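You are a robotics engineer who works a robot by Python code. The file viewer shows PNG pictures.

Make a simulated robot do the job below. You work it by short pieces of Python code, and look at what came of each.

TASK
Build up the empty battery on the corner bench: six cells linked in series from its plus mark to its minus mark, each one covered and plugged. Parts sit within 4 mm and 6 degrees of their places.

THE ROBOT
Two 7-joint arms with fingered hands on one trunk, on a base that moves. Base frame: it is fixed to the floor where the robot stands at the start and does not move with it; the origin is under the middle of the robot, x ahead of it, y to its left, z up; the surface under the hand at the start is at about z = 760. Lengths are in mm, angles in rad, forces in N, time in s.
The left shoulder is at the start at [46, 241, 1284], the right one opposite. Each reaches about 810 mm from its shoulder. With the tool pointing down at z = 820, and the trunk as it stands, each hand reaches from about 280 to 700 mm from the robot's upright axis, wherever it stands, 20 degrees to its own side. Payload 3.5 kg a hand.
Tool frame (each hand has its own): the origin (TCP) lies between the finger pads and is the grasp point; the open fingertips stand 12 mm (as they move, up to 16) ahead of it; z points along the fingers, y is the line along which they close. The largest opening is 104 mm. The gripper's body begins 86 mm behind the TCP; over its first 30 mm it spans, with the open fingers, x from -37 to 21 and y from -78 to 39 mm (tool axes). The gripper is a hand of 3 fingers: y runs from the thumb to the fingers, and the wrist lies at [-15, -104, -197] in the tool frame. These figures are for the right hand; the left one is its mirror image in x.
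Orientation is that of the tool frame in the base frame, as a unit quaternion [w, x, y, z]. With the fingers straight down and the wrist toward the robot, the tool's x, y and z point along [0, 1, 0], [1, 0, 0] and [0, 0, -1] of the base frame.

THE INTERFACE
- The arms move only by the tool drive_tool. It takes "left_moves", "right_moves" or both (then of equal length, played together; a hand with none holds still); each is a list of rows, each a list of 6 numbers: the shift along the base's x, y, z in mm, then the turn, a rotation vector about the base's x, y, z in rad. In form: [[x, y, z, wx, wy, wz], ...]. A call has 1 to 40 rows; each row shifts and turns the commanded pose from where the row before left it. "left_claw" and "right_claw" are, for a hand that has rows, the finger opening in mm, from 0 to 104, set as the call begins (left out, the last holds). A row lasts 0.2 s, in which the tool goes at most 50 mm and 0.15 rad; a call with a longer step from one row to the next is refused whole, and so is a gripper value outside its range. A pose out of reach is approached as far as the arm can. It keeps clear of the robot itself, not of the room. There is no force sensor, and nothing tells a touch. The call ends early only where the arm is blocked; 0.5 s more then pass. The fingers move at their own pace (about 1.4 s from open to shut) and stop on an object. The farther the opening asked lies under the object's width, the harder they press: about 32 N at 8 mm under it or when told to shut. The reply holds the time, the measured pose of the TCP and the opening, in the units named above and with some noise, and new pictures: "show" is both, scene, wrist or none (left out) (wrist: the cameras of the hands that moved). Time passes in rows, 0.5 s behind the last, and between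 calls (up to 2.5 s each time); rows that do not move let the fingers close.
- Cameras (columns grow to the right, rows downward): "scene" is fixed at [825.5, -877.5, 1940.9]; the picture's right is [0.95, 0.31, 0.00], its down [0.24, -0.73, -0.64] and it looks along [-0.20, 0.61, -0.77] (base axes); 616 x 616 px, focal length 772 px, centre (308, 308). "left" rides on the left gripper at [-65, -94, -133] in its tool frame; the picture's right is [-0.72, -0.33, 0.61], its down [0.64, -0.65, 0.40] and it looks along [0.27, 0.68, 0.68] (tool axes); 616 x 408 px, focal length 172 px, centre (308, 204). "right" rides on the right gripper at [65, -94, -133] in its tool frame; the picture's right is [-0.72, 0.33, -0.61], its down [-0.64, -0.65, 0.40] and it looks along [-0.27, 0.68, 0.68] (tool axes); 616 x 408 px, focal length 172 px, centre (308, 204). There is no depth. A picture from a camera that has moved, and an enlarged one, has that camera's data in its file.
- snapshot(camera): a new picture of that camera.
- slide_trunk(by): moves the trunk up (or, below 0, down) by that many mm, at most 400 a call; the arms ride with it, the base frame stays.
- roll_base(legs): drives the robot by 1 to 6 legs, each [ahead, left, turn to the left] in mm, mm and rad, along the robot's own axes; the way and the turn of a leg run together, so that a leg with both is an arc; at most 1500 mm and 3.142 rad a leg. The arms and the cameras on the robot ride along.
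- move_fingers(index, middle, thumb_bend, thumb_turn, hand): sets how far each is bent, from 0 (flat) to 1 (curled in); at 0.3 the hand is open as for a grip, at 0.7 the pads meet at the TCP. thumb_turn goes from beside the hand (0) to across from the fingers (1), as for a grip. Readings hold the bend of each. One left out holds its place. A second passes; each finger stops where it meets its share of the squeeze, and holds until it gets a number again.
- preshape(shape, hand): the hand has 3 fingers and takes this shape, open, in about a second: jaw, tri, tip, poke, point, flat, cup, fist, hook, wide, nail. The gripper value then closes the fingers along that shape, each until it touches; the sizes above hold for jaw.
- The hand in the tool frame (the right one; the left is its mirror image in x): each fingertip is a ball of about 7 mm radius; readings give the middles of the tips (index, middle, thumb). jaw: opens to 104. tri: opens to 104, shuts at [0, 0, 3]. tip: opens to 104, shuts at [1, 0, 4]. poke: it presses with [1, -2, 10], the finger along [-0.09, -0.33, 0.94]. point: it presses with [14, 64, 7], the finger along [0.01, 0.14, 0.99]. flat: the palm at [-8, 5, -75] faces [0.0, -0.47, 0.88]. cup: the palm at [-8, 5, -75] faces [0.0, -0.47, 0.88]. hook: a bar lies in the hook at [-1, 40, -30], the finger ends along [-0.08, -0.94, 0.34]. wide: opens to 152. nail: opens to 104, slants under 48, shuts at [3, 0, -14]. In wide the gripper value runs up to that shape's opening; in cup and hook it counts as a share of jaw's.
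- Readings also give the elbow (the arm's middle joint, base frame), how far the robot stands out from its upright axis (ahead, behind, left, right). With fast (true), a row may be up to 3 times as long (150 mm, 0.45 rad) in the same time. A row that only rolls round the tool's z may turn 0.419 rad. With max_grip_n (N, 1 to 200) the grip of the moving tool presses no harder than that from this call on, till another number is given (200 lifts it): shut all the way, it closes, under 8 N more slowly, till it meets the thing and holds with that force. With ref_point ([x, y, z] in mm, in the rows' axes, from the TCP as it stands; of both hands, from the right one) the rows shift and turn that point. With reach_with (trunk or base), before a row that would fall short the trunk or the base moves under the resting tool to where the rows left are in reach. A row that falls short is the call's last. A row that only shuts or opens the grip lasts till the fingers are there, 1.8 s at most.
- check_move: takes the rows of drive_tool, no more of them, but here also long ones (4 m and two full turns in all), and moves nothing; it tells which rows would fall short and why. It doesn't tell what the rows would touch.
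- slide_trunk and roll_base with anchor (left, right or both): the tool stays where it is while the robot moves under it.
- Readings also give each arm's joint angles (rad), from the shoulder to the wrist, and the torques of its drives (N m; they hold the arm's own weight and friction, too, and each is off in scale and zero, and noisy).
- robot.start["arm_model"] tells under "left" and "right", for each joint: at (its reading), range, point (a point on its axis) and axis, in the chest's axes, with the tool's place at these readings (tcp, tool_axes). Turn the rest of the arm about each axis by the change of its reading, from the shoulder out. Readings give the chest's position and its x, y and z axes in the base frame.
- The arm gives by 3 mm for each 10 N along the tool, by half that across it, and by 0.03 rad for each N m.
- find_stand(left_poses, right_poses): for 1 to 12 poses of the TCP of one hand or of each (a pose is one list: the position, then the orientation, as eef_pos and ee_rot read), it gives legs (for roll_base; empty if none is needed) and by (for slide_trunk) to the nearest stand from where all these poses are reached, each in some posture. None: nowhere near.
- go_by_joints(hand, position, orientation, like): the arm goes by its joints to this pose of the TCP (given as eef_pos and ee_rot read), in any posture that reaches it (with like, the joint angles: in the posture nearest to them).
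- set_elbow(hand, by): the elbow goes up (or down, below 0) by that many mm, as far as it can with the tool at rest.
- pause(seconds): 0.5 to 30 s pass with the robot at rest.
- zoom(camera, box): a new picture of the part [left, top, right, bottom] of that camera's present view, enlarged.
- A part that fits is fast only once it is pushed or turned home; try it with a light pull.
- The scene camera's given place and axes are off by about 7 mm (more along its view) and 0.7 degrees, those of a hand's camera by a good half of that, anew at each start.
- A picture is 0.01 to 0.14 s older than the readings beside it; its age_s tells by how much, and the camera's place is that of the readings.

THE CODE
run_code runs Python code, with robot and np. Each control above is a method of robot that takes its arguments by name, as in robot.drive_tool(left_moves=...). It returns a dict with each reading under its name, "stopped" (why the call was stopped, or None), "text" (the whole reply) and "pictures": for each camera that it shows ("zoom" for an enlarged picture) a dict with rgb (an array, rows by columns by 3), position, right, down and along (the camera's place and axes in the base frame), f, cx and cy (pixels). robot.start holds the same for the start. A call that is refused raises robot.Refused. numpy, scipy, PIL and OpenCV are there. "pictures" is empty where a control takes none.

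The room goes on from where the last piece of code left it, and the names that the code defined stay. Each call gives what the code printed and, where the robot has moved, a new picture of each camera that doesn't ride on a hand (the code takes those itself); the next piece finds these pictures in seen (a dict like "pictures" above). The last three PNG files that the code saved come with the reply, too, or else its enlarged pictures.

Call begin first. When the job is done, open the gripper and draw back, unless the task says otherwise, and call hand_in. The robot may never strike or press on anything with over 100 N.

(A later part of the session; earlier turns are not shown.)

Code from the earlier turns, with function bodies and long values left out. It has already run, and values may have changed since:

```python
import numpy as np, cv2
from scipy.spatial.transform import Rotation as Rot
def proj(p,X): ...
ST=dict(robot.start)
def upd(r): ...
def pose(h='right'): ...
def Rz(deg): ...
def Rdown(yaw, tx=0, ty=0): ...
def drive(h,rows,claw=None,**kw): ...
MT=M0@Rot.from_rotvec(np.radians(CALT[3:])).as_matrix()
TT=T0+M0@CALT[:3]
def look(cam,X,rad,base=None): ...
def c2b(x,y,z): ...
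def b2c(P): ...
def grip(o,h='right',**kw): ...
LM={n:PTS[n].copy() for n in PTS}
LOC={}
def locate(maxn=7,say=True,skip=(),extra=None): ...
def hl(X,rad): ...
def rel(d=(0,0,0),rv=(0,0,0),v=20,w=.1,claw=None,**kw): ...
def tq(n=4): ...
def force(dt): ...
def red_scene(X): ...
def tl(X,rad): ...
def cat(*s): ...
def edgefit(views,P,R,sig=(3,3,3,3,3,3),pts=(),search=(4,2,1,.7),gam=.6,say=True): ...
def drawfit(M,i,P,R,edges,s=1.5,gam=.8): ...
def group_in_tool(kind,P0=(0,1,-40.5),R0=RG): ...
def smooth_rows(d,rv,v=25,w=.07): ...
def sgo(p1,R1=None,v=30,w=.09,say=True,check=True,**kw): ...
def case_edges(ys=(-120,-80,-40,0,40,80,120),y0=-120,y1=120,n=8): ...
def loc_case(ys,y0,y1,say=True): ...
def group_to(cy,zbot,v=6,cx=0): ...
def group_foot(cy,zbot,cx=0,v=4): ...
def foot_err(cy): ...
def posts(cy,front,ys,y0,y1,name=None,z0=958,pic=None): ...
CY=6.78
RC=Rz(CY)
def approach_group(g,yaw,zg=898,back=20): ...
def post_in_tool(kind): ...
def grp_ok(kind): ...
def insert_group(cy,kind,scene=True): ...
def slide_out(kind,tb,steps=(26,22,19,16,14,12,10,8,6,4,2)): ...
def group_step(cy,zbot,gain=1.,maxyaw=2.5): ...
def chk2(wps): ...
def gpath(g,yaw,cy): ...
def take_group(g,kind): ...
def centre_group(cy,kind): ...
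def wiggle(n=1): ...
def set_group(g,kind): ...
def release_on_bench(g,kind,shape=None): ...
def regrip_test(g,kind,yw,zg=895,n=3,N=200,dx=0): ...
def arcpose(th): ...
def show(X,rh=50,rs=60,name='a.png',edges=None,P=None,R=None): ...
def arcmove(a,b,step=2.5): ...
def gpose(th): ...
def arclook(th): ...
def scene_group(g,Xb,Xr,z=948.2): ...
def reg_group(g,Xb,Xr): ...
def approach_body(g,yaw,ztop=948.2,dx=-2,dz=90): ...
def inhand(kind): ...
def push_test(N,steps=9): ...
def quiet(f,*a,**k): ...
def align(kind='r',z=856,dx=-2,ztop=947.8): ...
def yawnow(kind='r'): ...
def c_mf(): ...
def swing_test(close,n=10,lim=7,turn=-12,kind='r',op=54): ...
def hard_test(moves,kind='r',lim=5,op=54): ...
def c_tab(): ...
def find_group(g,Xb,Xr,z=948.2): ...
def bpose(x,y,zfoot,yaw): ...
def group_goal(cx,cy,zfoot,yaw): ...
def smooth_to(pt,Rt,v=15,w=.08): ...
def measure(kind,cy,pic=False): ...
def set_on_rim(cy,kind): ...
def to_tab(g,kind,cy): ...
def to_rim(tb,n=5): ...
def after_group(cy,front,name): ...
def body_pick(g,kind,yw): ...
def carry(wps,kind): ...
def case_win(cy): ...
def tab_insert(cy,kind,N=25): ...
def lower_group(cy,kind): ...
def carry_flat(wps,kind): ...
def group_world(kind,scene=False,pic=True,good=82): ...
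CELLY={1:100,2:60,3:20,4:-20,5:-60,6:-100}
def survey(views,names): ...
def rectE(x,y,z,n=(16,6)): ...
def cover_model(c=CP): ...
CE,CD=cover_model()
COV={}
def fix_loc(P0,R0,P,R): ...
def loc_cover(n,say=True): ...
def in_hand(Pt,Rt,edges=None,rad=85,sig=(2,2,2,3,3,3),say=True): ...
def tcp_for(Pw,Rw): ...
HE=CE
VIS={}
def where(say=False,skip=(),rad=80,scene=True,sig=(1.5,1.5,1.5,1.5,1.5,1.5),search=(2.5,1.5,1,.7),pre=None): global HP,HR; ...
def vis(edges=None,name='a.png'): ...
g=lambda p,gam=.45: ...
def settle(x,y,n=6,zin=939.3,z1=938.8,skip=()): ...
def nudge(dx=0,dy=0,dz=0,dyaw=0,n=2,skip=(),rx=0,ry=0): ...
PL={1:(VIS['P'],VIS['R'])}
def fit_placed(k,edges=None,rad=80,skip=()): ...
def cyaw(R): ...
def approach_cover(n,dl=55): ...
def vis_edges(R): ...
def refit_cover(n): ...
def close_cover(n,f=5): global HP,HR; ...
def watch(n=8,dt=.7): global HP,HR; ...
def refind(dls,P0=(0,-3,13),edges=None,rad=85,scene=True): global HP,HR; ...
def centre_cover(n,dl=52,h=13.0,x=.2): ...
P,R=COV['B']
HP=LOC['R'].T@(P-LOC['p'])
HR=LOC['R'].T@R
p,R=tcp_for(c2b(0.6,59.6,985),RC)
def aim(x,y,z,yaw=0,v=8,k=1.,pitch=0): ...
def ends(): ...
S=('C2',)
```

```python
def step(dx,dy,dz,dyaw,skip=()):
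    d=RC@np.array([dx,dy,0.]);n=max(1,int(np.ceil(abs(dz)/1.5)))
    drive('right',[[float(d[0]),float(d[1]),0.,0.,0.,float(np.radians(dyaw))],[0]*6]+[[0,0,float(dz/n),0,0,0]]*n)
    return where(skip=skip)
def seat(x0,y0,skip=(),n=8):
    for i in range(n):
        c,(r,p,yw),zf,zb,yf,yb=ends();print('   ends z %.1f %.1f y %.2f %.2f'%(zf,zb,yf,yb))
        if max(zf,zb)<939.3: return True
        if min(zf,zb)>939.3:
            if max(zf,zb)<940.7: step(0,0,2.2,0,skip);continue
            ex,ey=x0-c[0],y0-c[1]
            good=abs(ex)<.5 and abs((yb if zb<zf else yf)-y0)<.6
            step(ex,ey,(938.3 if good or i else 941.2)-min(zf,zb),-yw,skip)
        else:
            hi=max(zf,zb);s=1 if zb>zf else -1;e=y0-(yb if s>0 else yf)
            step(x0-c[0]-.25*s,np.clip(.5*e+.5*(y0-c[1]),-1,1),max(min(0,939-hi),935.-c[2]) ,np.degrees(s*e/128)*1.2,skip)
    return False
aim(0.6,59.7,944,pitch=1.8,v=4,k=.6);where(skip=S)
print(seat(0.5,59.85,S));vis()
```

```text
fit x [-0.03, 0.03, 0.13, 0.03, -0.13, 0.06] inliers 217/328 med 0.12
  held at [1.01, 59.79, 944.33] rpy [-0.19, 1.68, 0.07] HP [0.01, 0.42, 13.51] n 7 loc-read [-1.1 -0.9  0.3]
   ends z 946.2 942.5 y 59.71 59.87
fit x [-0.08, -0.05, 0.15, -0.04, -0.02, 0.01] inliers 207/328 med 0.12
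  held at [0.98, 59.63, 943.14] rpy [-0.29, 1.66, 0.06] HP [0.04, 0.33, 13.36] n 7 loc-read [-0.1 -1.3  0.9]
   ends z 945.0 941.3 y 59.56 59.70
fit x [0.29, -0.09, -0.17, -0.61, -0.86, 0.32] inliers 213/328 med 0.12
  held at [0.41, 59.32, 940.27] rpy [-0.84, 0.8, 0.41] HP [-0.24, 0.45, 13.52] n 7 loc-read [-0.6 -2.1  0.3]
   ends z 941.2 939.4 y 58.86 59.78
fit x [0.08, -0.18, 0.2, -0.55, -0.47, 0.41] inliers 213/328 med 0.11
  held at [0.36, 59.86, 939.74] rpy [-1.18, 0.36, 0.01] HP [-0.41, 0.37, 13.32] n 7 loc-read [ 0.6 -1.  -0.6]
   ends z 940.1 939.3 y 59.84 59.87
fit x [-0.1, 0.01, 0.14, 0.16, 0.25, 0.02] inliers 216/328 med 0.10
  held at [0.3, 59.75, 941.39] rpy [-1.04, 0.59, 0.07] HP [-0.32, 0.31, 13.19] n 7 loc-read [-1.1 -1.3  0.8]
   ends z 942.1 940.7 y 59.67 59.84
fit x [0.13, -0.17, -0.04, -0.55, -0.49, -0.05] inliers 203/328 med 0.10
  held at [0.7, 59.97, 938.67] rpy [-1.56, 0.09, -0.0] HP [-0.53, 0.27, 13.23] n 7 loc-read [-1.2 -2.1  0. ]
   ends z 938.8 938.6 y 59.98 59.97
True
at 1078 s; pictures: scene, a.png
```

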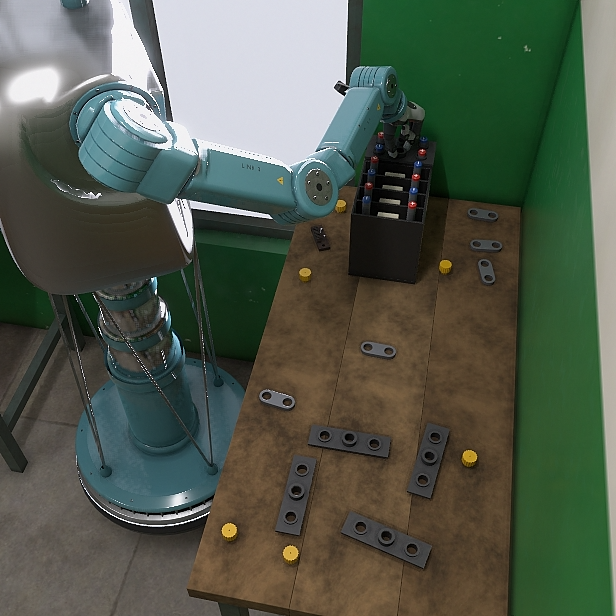

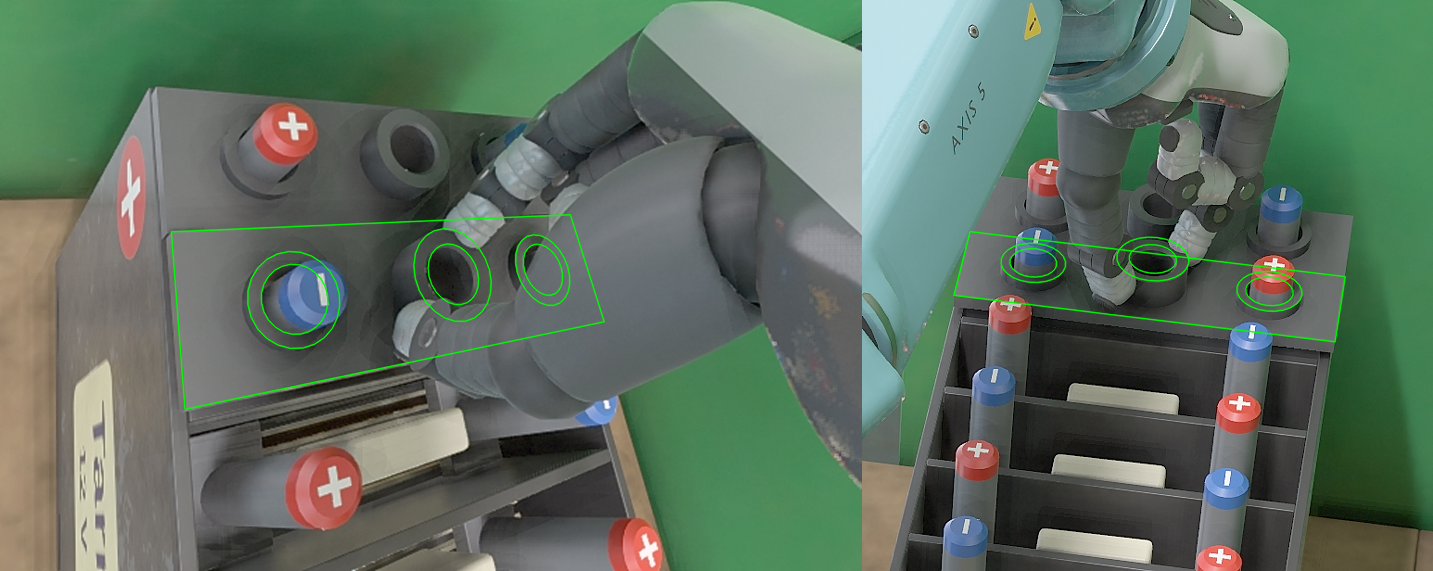

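```python
t0=tq(2)
for i in range(3):
    c=ends()[0]
    if c[2]<934.6: break
    nudge(0,0,-2.2,0,skip=S);f=force(tq(1)-t0);print(f)
    if f[2]>4: break
vis()
```

```text
fit x [0.03, 0.04, -0.13, -0.18, -0.0, 0.03] inliers 199/328 med 0.11
  held at [0.7, 60.02, 937.15] rpy [-1.72, 0.11, 0.06] HP [-0.53, 0.31, 13.35] n 7 loc-read [ 0.3 -1.5  1.2]
[-0.5 -1.1  1.3]
fit x [0.02, 0.13, 0.05, 0.96, -0.07, -0.03] inliers 201/328 med 0.10
  held at [0.68, 60.08, 934.79] rpy [-0.82, -0.02, 0.04] HP [-0.46, 0.42, 13.31] n 6 loc-read [ 0.7 -1.3  0.2]
[-0.3 -0.2  1.1]
fit x [-0.05, 0.02, 0.14, 0.83, 0.06, 0.02] inliers 225/328 med 0.10
  held at [0.68, 60.07, 934.34] rpy [0.18, 0.04, 0.08] HP [-0.4, 0.4, 13.17] n 6 loc-read [ 0.2 -1.3  0.3]
[ 0.3 -0.3  4.2]
at 1082 s; pictures: scene, a.png
```

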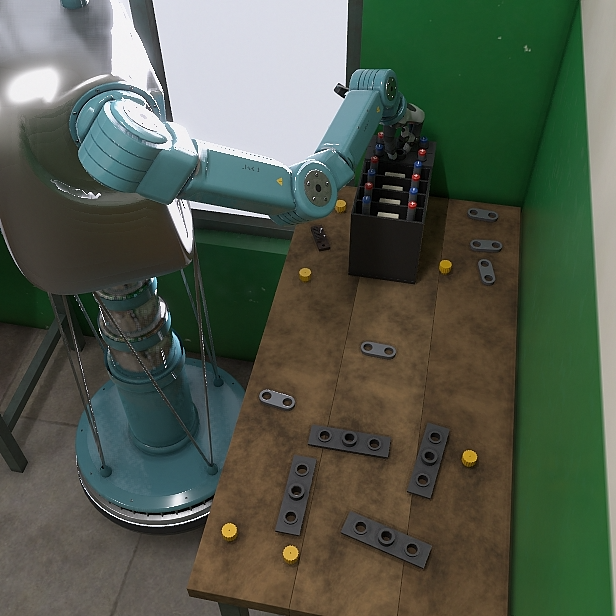

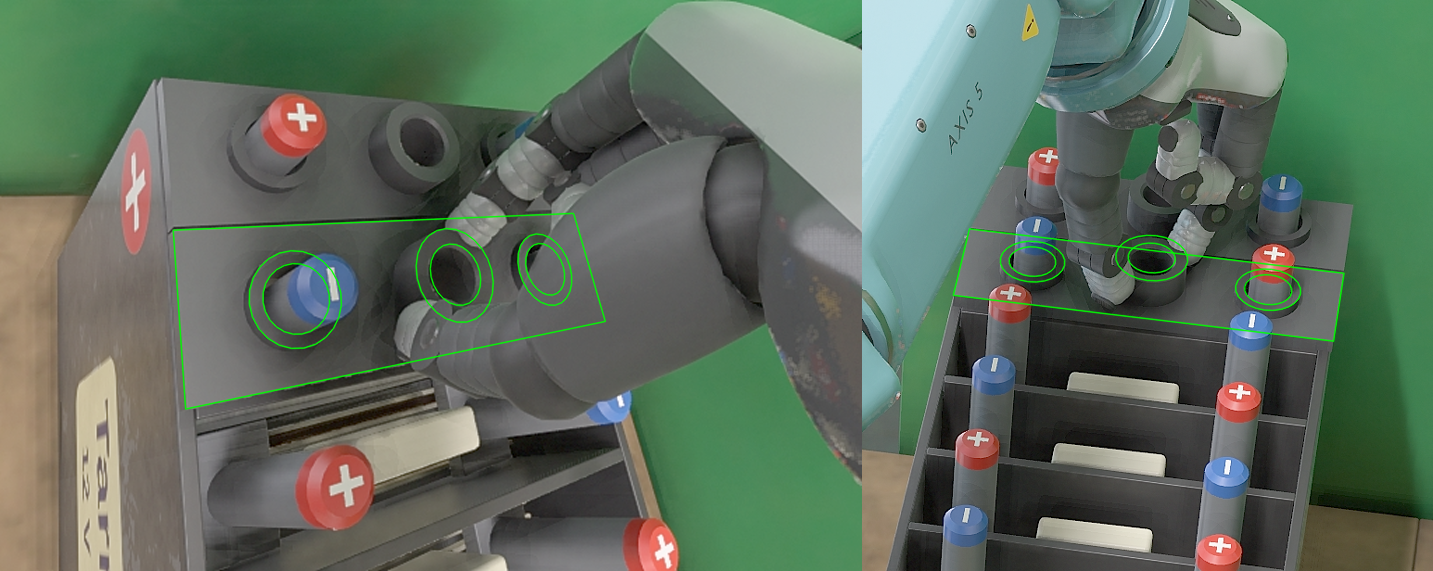

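```python
def release_cover(k,unload=2.2):
    rel((0,0,unload),v=2)
    grip(32);upd(robot.pause(seconds=.5))
    PL[k]=(VIS['P'],VIS['R'])
    sgo(pose()[0]+[0,0,24],v=8,say=False)
    sgo(c2b(0,CELLY[k-1]-25,1005),v=20)
    fit_placed(k);vis()
print(CELLY)
release_cover(2);locate()
grip(38)
P,R=COV['D'];Rg=Rdown(cyaw(R)+52)
chk2([(c2b(60,-300,1010),Rdown(CY+5)),(P+[0,0,150],Rg),(P+[0,0,12],Rg)])
sgo(c2b(60,-300,1010),Rdown(CY+5),v=45)
sgo(P+[0,0,150],Rg,v=40)
print(ST['right_joint angles'])
```

```text
{1: 100, 2: 60, 3: 20, 4: -20, 5: -60, 6: -100}
open 30.8 [[-1.0, 22.4, 5.1], [-8.4, -2.9, -58.6], [0.2, -22.8, 3.3]] [0.58, 1.0, 0.59, 1.0]
at [  -1.1   75.8 1005.9] err [-1.1  0.6  0.9] open 32.7 elbow [-120. -278. 1146.]
fit x [-0.03, 0.05, 0.02, 0.1, -0.04, -0.04] inliers 228/328 med 0.10
2 at [0.65, 60.13, 934.36] rpy [0.29, 0.0, 0.03]
loc [  -1.7   73.4 1006.2] vs reading [-0.3 -2.4  0.3] marks C2b:0.0 C3r:0.0 C1r:0.1 C4b:0.1 C3b:0.2 C1b:1.0 C4r:0.1
open 37.8 [[-0.3, 26.1, 3.5], [-7.9, -3.2, -46.9], [0.4, -26.9, 3.0]] [0.55, 0.93, 0.56, 1.0]
9 every row is in reach
at [  61.  -299.7 1011.3] err [1.  0.4 1.3] open 38.0 elbow [-126. -572. 1107.]
at [ 135.7 -522.3  919.5] err [-0.3 -1.8 -1. ] open 38.0 elbow [-173. -626. 1113.]
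[0.082, 0.923, -0.049, 1.735, 0.279, -1.618, 1.501]
at 1095 s; pictures: scene, a.png
```

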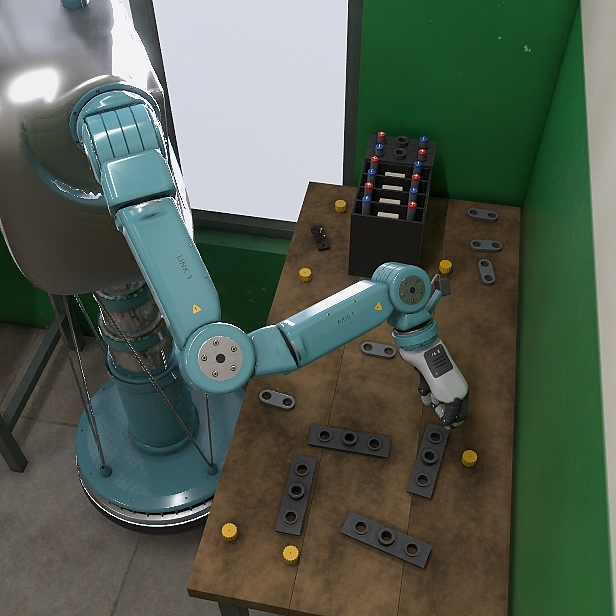

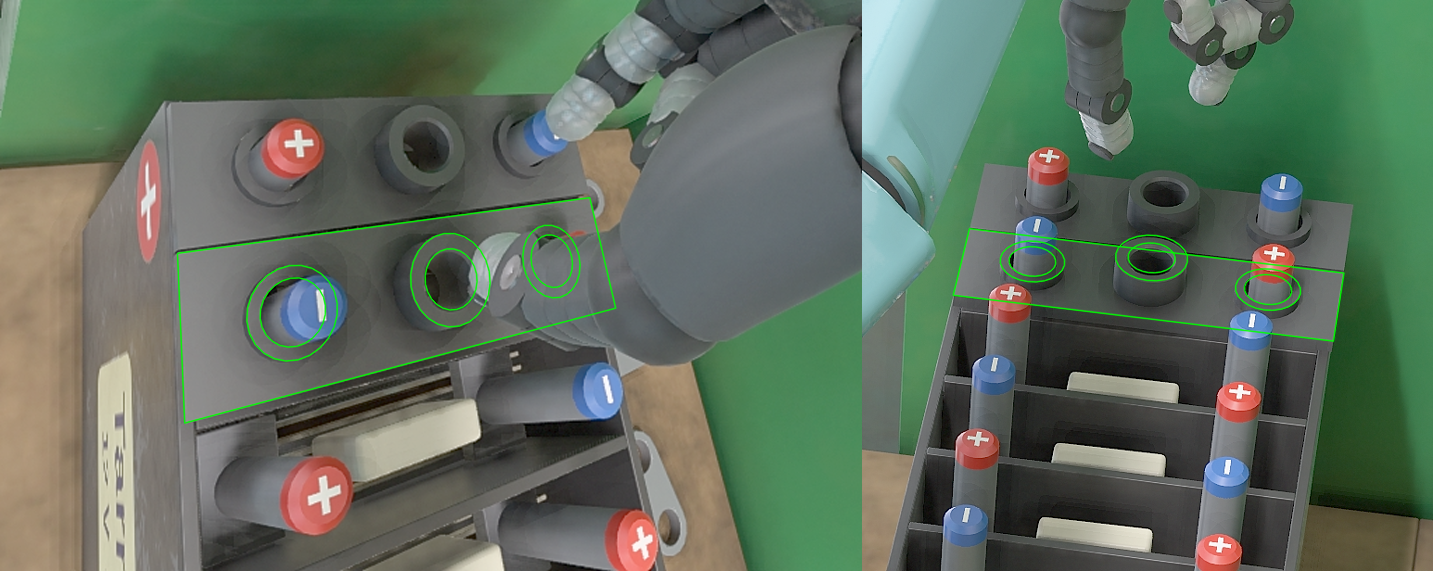

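```python
def release_cover(k,unload=2.2):
    rel((0,0,unload),v=2)
    grip(32);upd(robot.pause(seconds=.5))
    PL[k]=(VIS['P'],VIS['R'])
    sgo(pose()[0]+[0,0,24],v=8,say=False)
    sgo(c2b(0,CELLY[k]-25,1005),v=20)
    fit_placed(k);vis()
def pick_cover(n,dl=52):
    global HP,HR
    P,R=COV[n];Rg=Rdown(cyaw(R)+dl)
    sgo(P+[0,0,55],Rg,v=30)
    loc_cover(n);P,R=COV[n];Rg=Rdown(cyaw(R)+dl)
    smooth_to(P+[0,0,26],Rg)
    loc_cover(n)
    smooth_to(P+[0,0,14],Rg,v=6)
    centre_cover(n,dl,h=12.8)
    P,R=COV[n];HP=LOC['R'].T@(P-LOC['p']);HR=LOC['R'].T@R
    assert abs(HP[0])<1.2 and abs(HP[1])<1.5 and 11.8<HP[2]<13.8
    for o in (32,28,24):
        grip(o,max_grip_n=7)
    grip(0);watch(2,.5)
    rel((0,0,14),v=4);watch(3,.7)
pick_cover('D')
```

```text
at [ 137.  -519.6  825.9] err [0.7 1.  0.4] open 38.0 elbow [-179. -595. 1081.]
fit x [0.85, 0.25, 0.39, 0.01, 0.02, -0.01] inliers 136/164 med 0.10
loc [ 134.6 -520.3  825.1] rel cover [-1.7  0.  54.6] vs reading [-2.3 -1.  -0.8]
fit x [0.6, -0.09, 0.89, 0.01, 0.01, -0.01] inliers 121/164 med 0.09
loc [ 136.3 -520.2  797.1] rel cover [ 0.1  0.3 26.6] vs reading [-1.1 -0.6 -0.2]
cover in tool [ 0.1 -0.1 13.2] delta 52.200534033442345
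open 30.6 [[1.0, 22.9, 3.6], [-9.2, -3.5, -46.6], [-0.2, -23.5, 3.5]] [0.57, 0.93, 0.58, 1.0]
open 26.0 [[0.8, 19.7, 3.6], [-8.8, -4.0, -48.4], [0.5, -21.3, 2.8]] [0.6, 0.93, 0.6, 1.0]
open 23.5 [[-0.4, 17.5, 4.1], [-8.6, -3.8, -52.2], [-0.4, -17.5, 2.5]] [0.61, 0.96, 0.61, 1.0]
open 22.2 [[0.0, 18.6, 4.0], [-9.0, -3.1, -52.5], [-0.4, -17.5, 2.5]] [0.61, 0.96, 0.62, 1.0]
[ 0.2  0.2 12.8] [0.5 0.6 5.7] 22.2 [[0.0, 18.6, 4.0], [-9.0, -3.1, -52.5], [-0.4, -17.5, 2.5]]
[ 0.2  0.3 12.8] [0.5 0.6 5.8] 22.5 [[0.0, 18.6, 4.0], [-8.9, -4.0, -53.0], [-0.4, -17.5, 2.5]]
[ 0.5  0.2 13.2] [0.1 0.8 6. ] 21.0 [[0.0, 17.5, 3.6], [-8.5, -3.6, -57.1], [-0.4, -17.5, 2.5]]
[ 0.7 -0.  13.6] [0.9 1.8 5.9] 21.8 [[0.0, 17.5, 3.6], [-8.2, -3.7, -57.3], [-0.4, -17.5, 2.5]]
[ 1.2 -0.2 14. ] [1.7 3.3 6.2] 21.8 [[0.0, 17.5, 3.6], [-8.2, -3.7, -57.3], [-0.4, -17.5, 2.5]]
at 1106 s; pictures: scene, a.png
```

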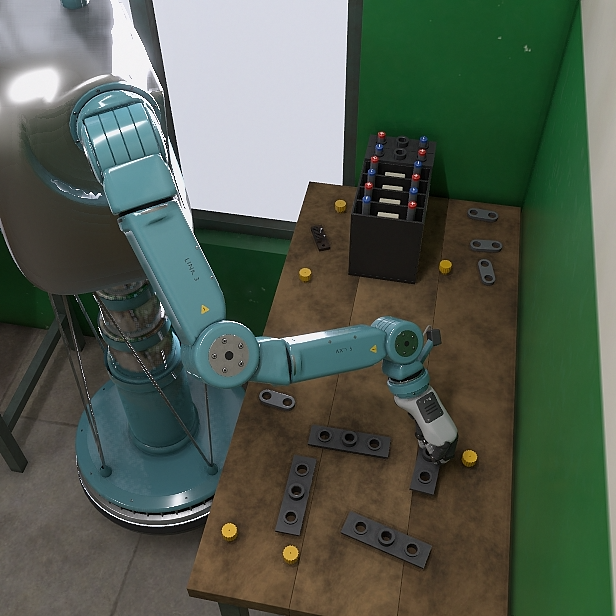

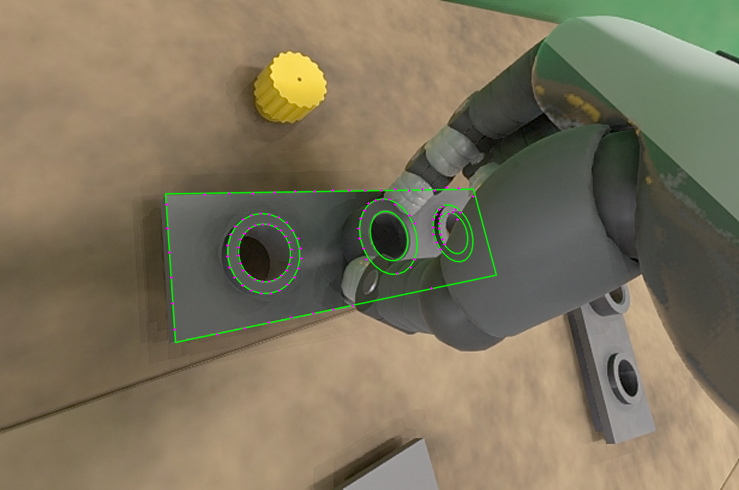

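```python
for i in range(4):
    where();upd(robot.pause(seconds=1))
vis()
```

```text
fit x [-0.54, -0.64, 0.6, -1.12, 0.55, -0.59] inliers 143/328 med 0.16
  held at [136.31, -520.76, 783.9] rpy [0.32, 3.74, -95.52] HP [1.17, -1.04, 13.43] n 1 loc-read [-0.1 -0.8  0.2]
fit x [0.05, 0.01, -0.03, -0.49, -0.03, 0.07] inliers 145/328 med 0.15
  held at [136.31, -520.79, 783.9] rpy [-0.12, 3.73, -95.44] HP [1.15, -1.0, 13.46] n 1 loc-read [-0.1 -0.7  0.2]
fit x [-0.1, -0.02, 0.09, -0.32, 0.13, 0.03] inliers 149/328 med 0.17
  held at [136.3, -520.69, 783.99] rpy [-0.43, 3.86, -95.41] HP [1.21, -1.08, 13.36] n 1 loc-read [-0.1 -0.7  0.2]
fit x [0.03, -0.0, -0.04, -0.0, -0.0, -0.02] inliers 146/328 med 0.16
  held at [136.29, -520.71, 783.94] rpy [-0.44, 3.85, -95.44] HP [1.18, -1.06, 13.41] n 1 loc-read [-0.1 -0.7  0.2]
at 1110 s; pictures: scene, a.png
```

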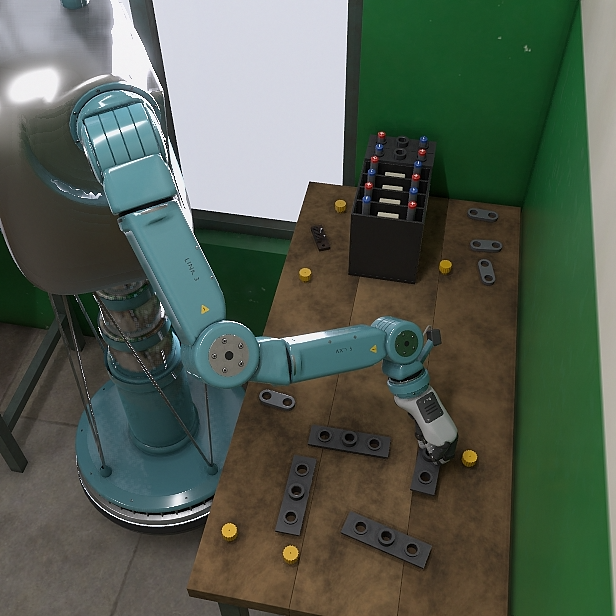

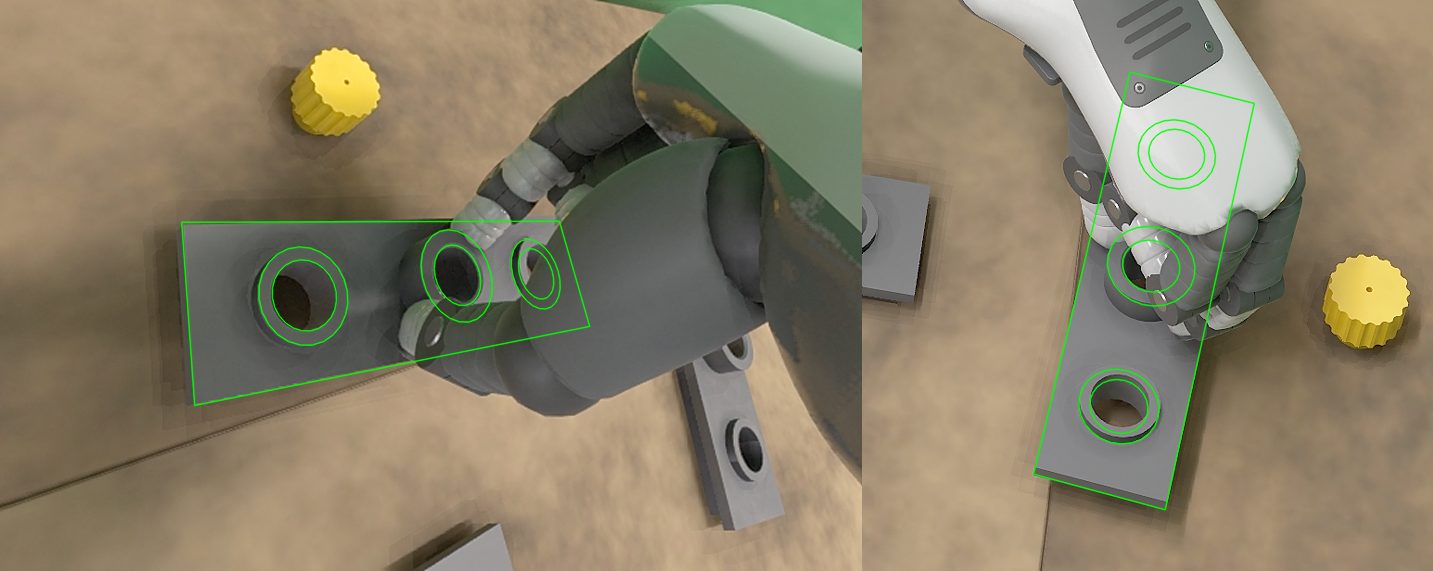

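```python
from matplotlib.path import Path as MPath
```

```text
Traceback (most recent call last):
  File "code143", line 1, in <module>
    from matplotlib.path import Path as MPath
ModuleNotFoundError: No module named 'matplotlib'
at 1110 s; pictures: none, as the robot has not moved
```

```python
pz=VIS['M'][0][0]
poly=np.array([(394,350),(396,312),(418,293),(460,301),(505,291),(524,235),(540,222),(515,228),(492,254),(462,250),(443,226),(478,181),(540,105),(640,30),(900,0),(900,430),(560,425),(418,374)])/1.4
OCC=np.stack([(poly[:,0]-pz['cx'])/pz['f'],(poly[:,1]-pz['cy'])/pz['f']],1).astype(np.float32)
def unhidden(E,Pt,Rt,occ=None):
    X,D=E;c=(Pt+X@Rt.T-TT)@MT;uv=c[:,:2]/c[:,2:]
    o=(OCC if occ is None else occ)*1000
    m=np.array([cv2.pointPolygonTest(o,(float(u*1000),float(v*1000)),False)<0 for u,v in uv]);return X[m],D[m]
def score(M,P,R):
    return sum((abs(((proj(p,P+X@R.T)-m)*n).sum(1)/s)<.3).sum() for p,X,m,n,s in M)
def where(say=False,skip=(),rad=80,scene=True,sig=(1.5,1.5,1.5,1.5,1.5,1.5),search=(2.5,1.5,1,.7),pre=None,multi=True):
    global HP,HR
    locate(say=say,skip=skip)
    if pre: pre()
    Pw=LOC['p']+LOC['R']@HP;Rw=LOC['R']@HR
    views=[(hl(Pw,rad),unhidden(HE,HP,HR))]+([(look('scene',Pw,rad),HE)] if scene else [])
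    starts=[(Pw,Rw)]
    if multi: starts+=[(Pw,Rz(cyaw(Rw)+a)) for a in (0,-2.5,2.5)]
    best=None
    for P0,R0 in starts:
        P,R,x,M=edgefit(views,P0,R0,sig=sig,search=search,gam=.45,say=False);s=score(M,P,R)
        if best is None or s>best[0]+2: best=(s,P,R,M)
    s,Pw,Rw,M=best
    HP=LOC['R'].T@(Pw-LOC['p']);HR=LOC['R'].T@Rw;VIS.update(M=M,P=Pw,R=Rw)
    print('  held at',np.round(b2c(Pw),2).tolist(),'rpy',Rot.from_matrix(RC.T@Rw).as_euler('xyz',degrees=True).round(2).tolist(),'HP',HP.round(1).tolist(),'n',LOC['n'],'score %d/%d'%(s,sum(len(v[1][0]) for v in views)))
    return Pw,Rw
def in_hand(Pt,Rt,edges=None,rad=85,sig=(2,2,1,1,1,3),say=True):
    ph=tl(Pt,rad)
    P,R,x,M=edgefit([(ph,unhidden(edges or CE,Pt,Rt))],Pt,Rt,sig=sig,search=(3,2,1,.7),say=say)
    return P,R,M
HP=np.array([.3,.2,13.])
where();where();vis()
```

```text
held at [136.27, -522.31, 785.8] rpy [-0.6, -0.04, -94.78] HP [0.1, 0.1, 11.5] n 1 score 149/247
  held at [136.24, -522.34, 785.82] rpy [-0.76, -0.08, -94.75] HP [0.0, 0.1, 11.5] n 1 score 147/244
at 1110 s; pictures: a.png
```

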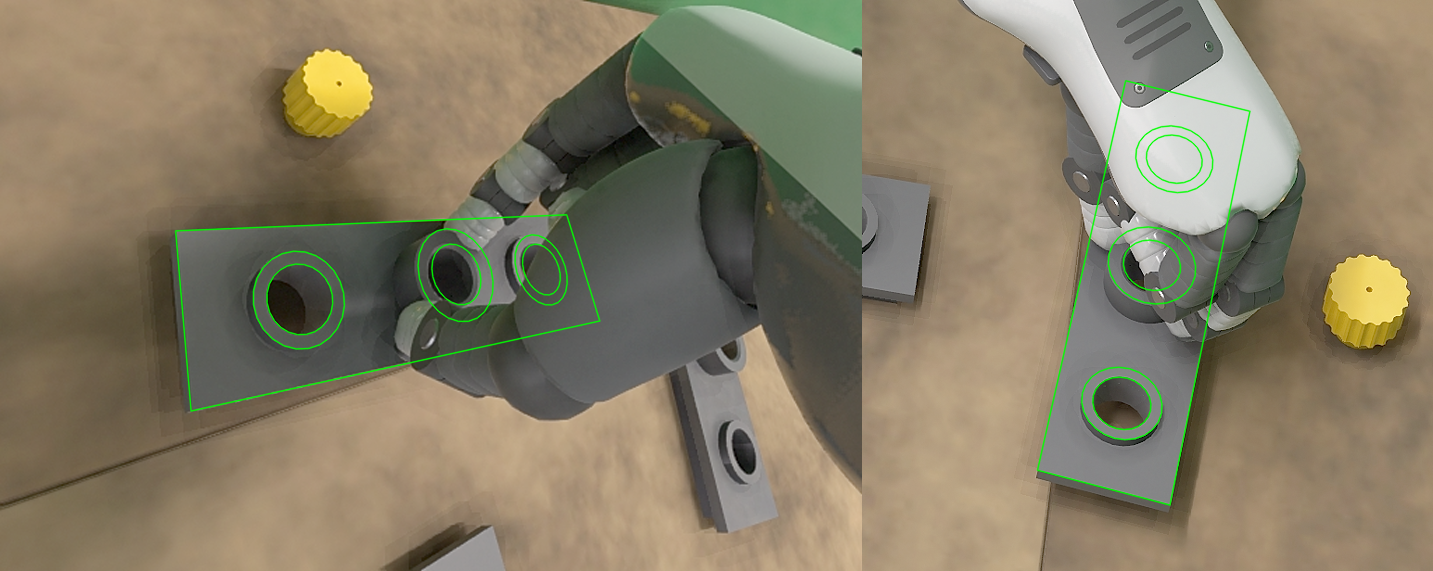

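```python
def carry_to(k,via=None):
    global HP
    sgo(np.r_[pose()[0][:2],1005],v=35)
    if via is not None:
        p,R=tcp_for(c2b(*via[:2],992),RC@Rz(via[2]));sgo(p,R,v=35,w=.08)
    p,R=tcp_for(c2b(*posts(k)[0][:2],985),RC);sgo(p,R,v=35,w=.08)
    if ST['right_elbow'][2]>1160: upd(robot.set_elbow(hand='right',by=float(1135-ST['right_elbow'][2])))
def posts(k):
    a,b=sorted([b2c(LM['C%d%s'%(k,c)]) for c in 'rb'],key=lambda v:v[0]);d=b-a
    return (a+b)/2,np.degrees(np.arctan2(d[1],d[0]))
def thread(k,pitch=1.5):
    S=('C%d'%k,);c,yw=posts(k)
    where(skip=S);where(skip=S)
    aim(c[0],c[1],973,yaw=yw,pitch=pitch,v=5);where(skip=S)
    aim(c[0],c[1],970,yaw=yw,pitch=pitch,v=2,k=.5);where(skip=S)
    e=ends();assert np.hypot(*(e[0]-c)[:2])<1.3 and abs(e[1][2]-yw)<2.5
    aim(c[0],c[1],958,yaw=yw,pitch=pitch,v=3,k=.5);where(skip=S)
    vis()
HP[2]=12.8
carry_to(3,(60,-280,-50));thread(3)
```

```text
at [ 138.2 -519.1 1006.6] err [1.5 2.6 1.6] open 21.9 elbow [-150. -633. 1144.]
at [  58.4 -280.9 1003.8] err [-1.4 -0.9 -1. ] open 21.4 elbow [-126. -544. 1095.]
at [ -1.2  19.4 998.1] err [1.1 0.1 0.3] open 21.4 elbow [-107. -334. 1116.]
  held at [-2.27, 18.9, 984.12] rpy [1.23, 0.78, 0.12] HP [0.3, 0.9, 13.8] n 7 score 191/244
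  held at [-2.28, 18.96, 984.07] rpy [1.25, 0.88, 0.26] HP [0.4, 1.0, 13.9] n 7 score 188/246
  held at [-1.58, 18.75, 973.01] rpy [-0.28, 0.85, 0.0] HP [0.2, 0.9, 13.8] n 7 score 199/246
  held at [-2.13, 19.85, 970.23] rpy [-0.25, 1.27, 0.5] HP [0.2, 1.0, 13.8] n 7 score 196/245
  held at [-2.27, 19.38, 958.2] rpy [-0.7, 2.27, 1.53] HP [0.1, 0.9, 13.6] n 7 score 197/246
at 1123 s; pictures: scene, a.png
```

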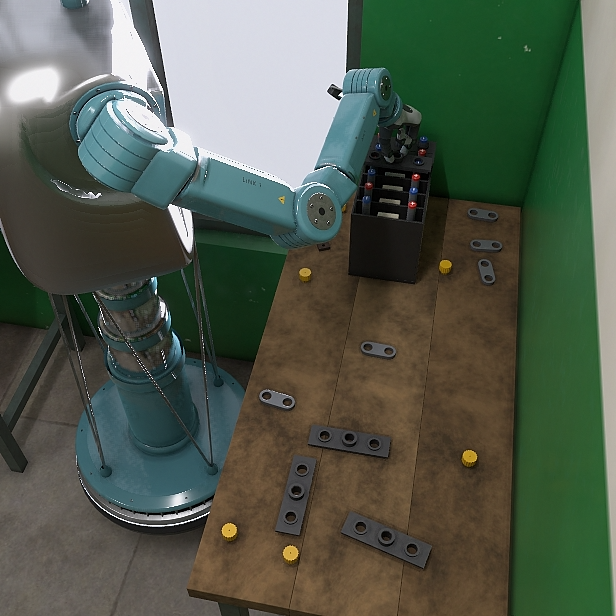

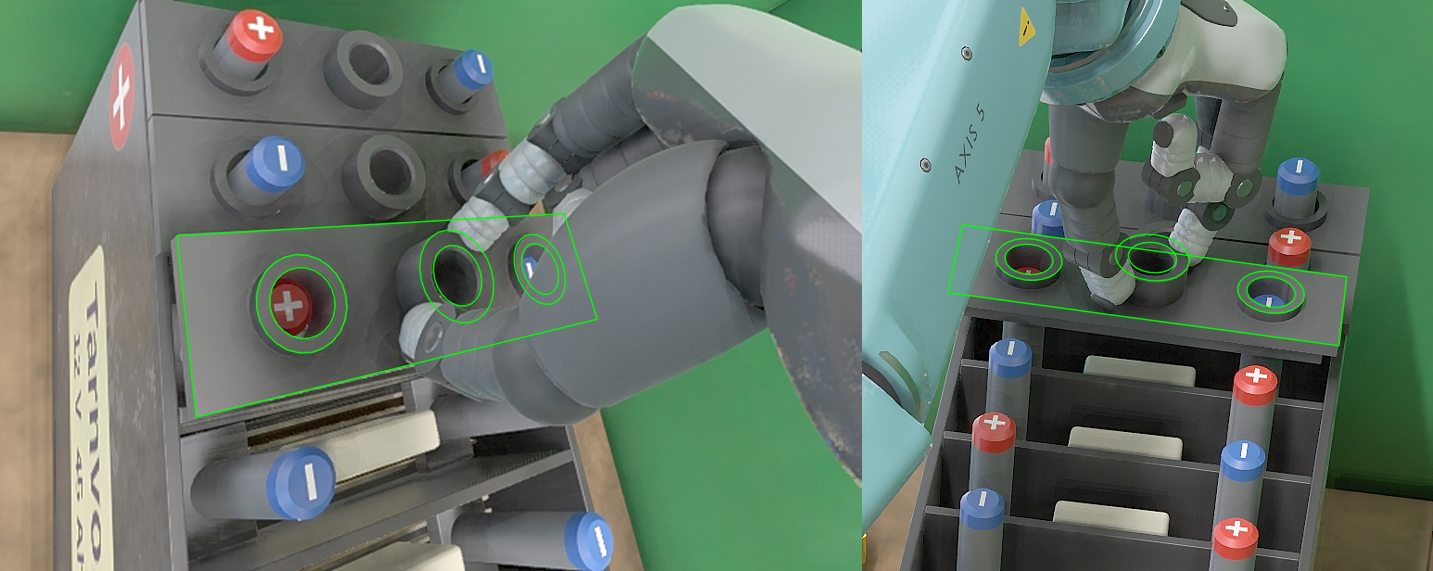

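```python
S=('C3',)
aim(-1.3,19.9,944.5,pitch=2.0,v=4,k=.6);where(skip=S)
print(seat(-0.6,19.95,S,n=5));vis()
```

```text
held at [-1.41, 19.6, 945.04] rpy [-0.73, 1.86, 0.58] HP [-0.1, 0.8, 13.4] n 7 score 179/247
   ends z 947.1 943.0 y 18.95 20.25
  held at [-1.36, 19.97, 943.49] rpy [0.12, 2.92, 0.69] HP [0.3, 0.7, 13.7] n 7 score 181/246
   ends z 946.7 940.2 y 19.20 20.74
  held at [-1.51, 20.04, 941.52] rpy [2.65, 5.31, 0.65] HP [0.9, 0.2, 13.6] n 7 score 173/250
   ends z 947.4 935.6 y 19.31 20.76
  held at [-0.95, 20.21, 937.49] rpy [0.5, 2.49, 0.4] HP [1.0, -0.4, 13.6] n 7 score 167/253
   ends z 940.3 934.7 y 19.77 20.66
  held at [-0.93, 20.4, 937.36] rpy [0.61, 2.7, 0.63] HP [1.2, -0.3, 13.6] n 7 score 176/251
   ends z 940.4 934.3 y 19.70 21.10
  held at [-0.87, 20.5, 937.29] rpy [0.37, 2.76, 0.69] HP [1.5, -0.6, 13.7] n 7 score 173/251
False
at 1130 s; pictures: scene, a.png
```

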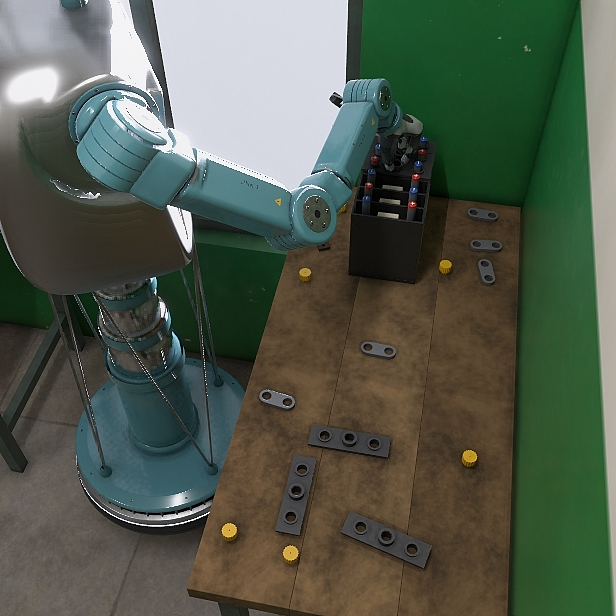

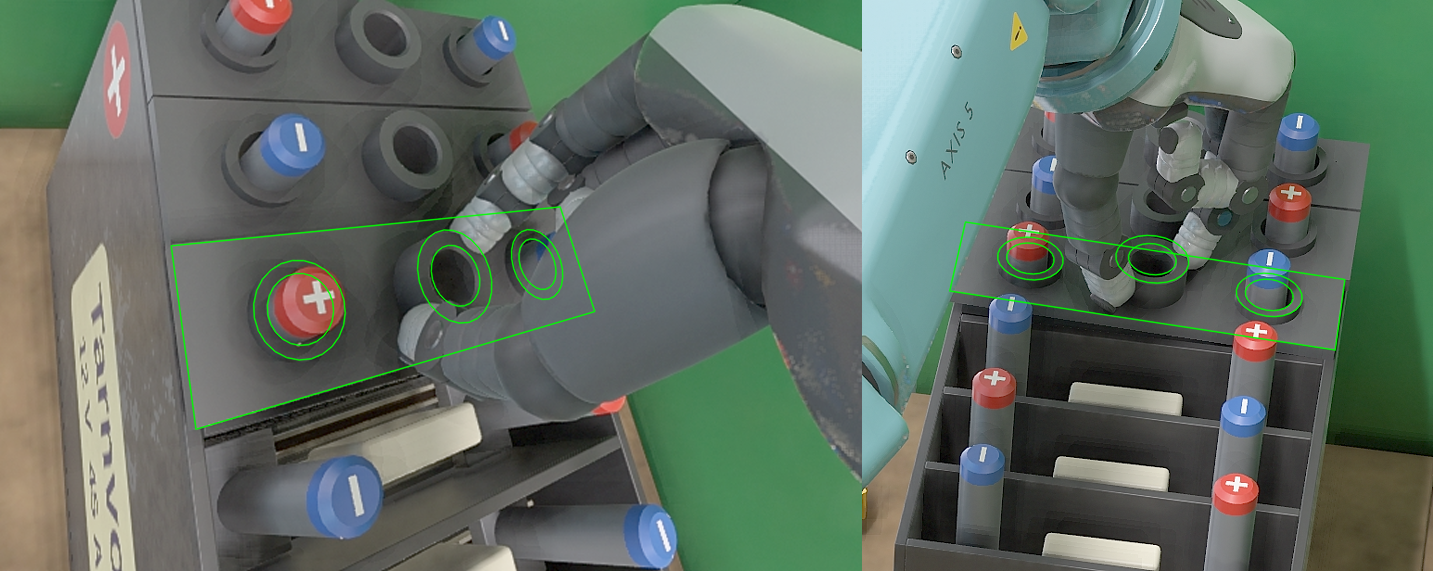

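```python
nudge(-1.2,-.4,8,0,n=4,skip=S)
aim(-1.3,19.9,945,pitch=-2.2,v=2);where(skip=S)
aim(-0.9,19.9,943.8,pitch=-2.2,v=2);where(skip=S)
t0=tq(2)
vis()
```

```text
held at [-0.84, 19.99, 938.98] rpy [-0.67, 1.58, 0.53] HP [1.1, -0.0, 14.2] n 7 score 177/254
  held at [-0.73, 20.01, 945.37] rpy [1.2, -0.09, -0.03] HP [1.5, -0.1, 14.2] n 7 score 197/252
  held at [-0.66, 20.54, 943.52] rpy [2.08, 0.33, 0.43] HP [1.6, 0.1, 14.4] n 7 score 171/257
at 1134 s; pictures: scene, a.png
```

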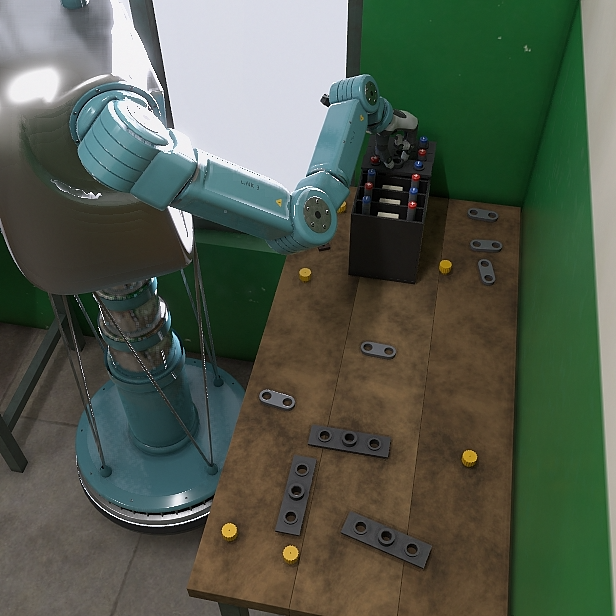

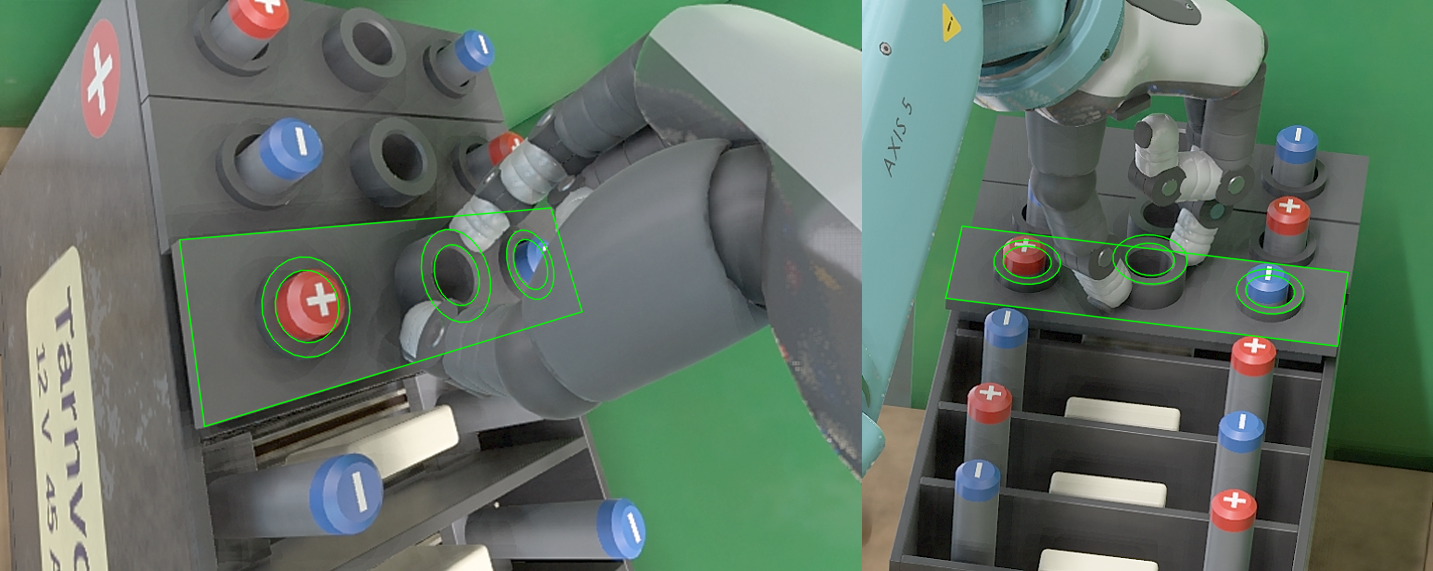

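```python
def rep():
    c,(r,p,yw),zf,zb,yf,yb=ends();print('   ends z %.1f %.1f  lip y %.2f %.2f lip x %.2f'%(zf,zb,yf+10*np.sin(np.radians(r)),yb+10*np.sin(np.radians(r)),c[0]-10*np.sin(np.radians(p))),'F',(RC.T@force(tq(1)-t0)).round(1))
nudge(0,-.8,-1.5,0,skip=S);rep()
nudge(0,0,-2,0,skip=S);rep()
nudge(0,0,-1.5,0,skip=S);rep()
vis()
```

```text
held at [-0.68, 19.95, 942.26] rpy [2.31, 0.16, 0.18] HP [1.6, 0.5, 14.3] n 7 score 173/258
   ends z 942.4 942.1  lip y 20.15 20.56 lip x -0.71 F [0.1 1.1 0.1]
  held at [-0.73, 19.9, 939.95] rpy [1.99, -0.32, -0.04] HP [1.6, 0.7, 14.2] n 7 score 174/258
   ends z 939.6 940.3  lip y 20.29 20.19 lip x -0.68 F [ 0.7  1.2 -0.1]
  held at [-0.72, 19.84, 938.8] rpy [1.8, -0.41, -0.09] HP [1.5, 0.7, 14.3] n 7 score 175/258
   ends z 938.3 939.3  lip y 20.26 20.05 lip x -0.65 F [0.8 1.  0.3]
at 1138 s; pictures: scene, a.png
```

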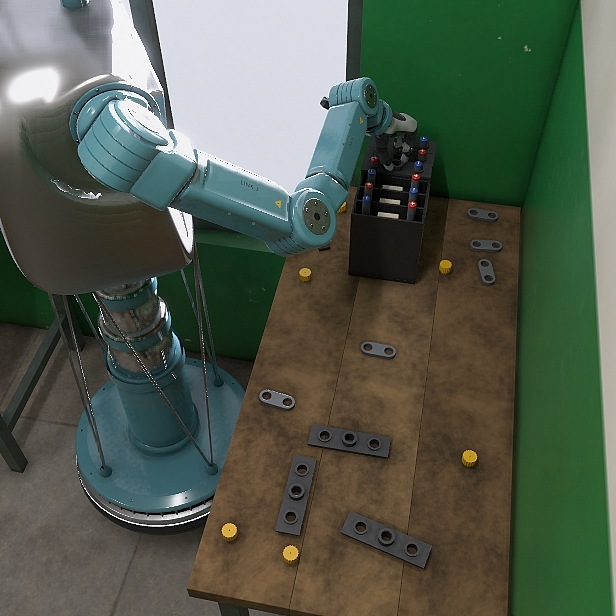

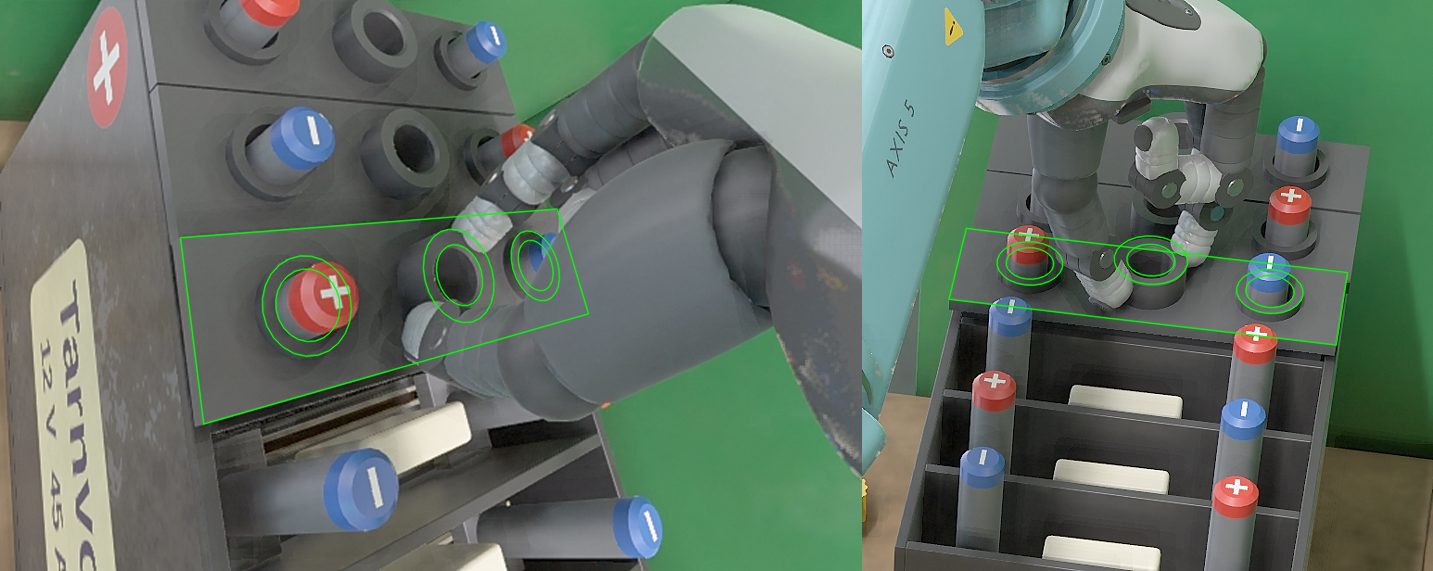

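```python
def finish(skip,n=4):
    for i in range(n):
        c=ends()[0]
        if c[2]<934.5: break
        nudge(0,0,-2.2,0,skip=skip);f=force(tq(1)-t0);print(f)
        if f[2]>4: break
    vis()
finish(S)
```

```text
held at [-0.73, 19.77, 936.29] rpy [1.31, -0.6, -0.25] HP [1.4, 0.7, 14.3] n 7 score 170/258
[ 0.9  1.3 -0.4]
  held at [-0.72, 19.87, 934.48] rpy [0.62, -0.03, -0.29] HP [1.6, 0.4, 14.4] n 7 score 178/258
[1.  0.8 2.7]
at 1140 s; pictures: scene, a.png
```

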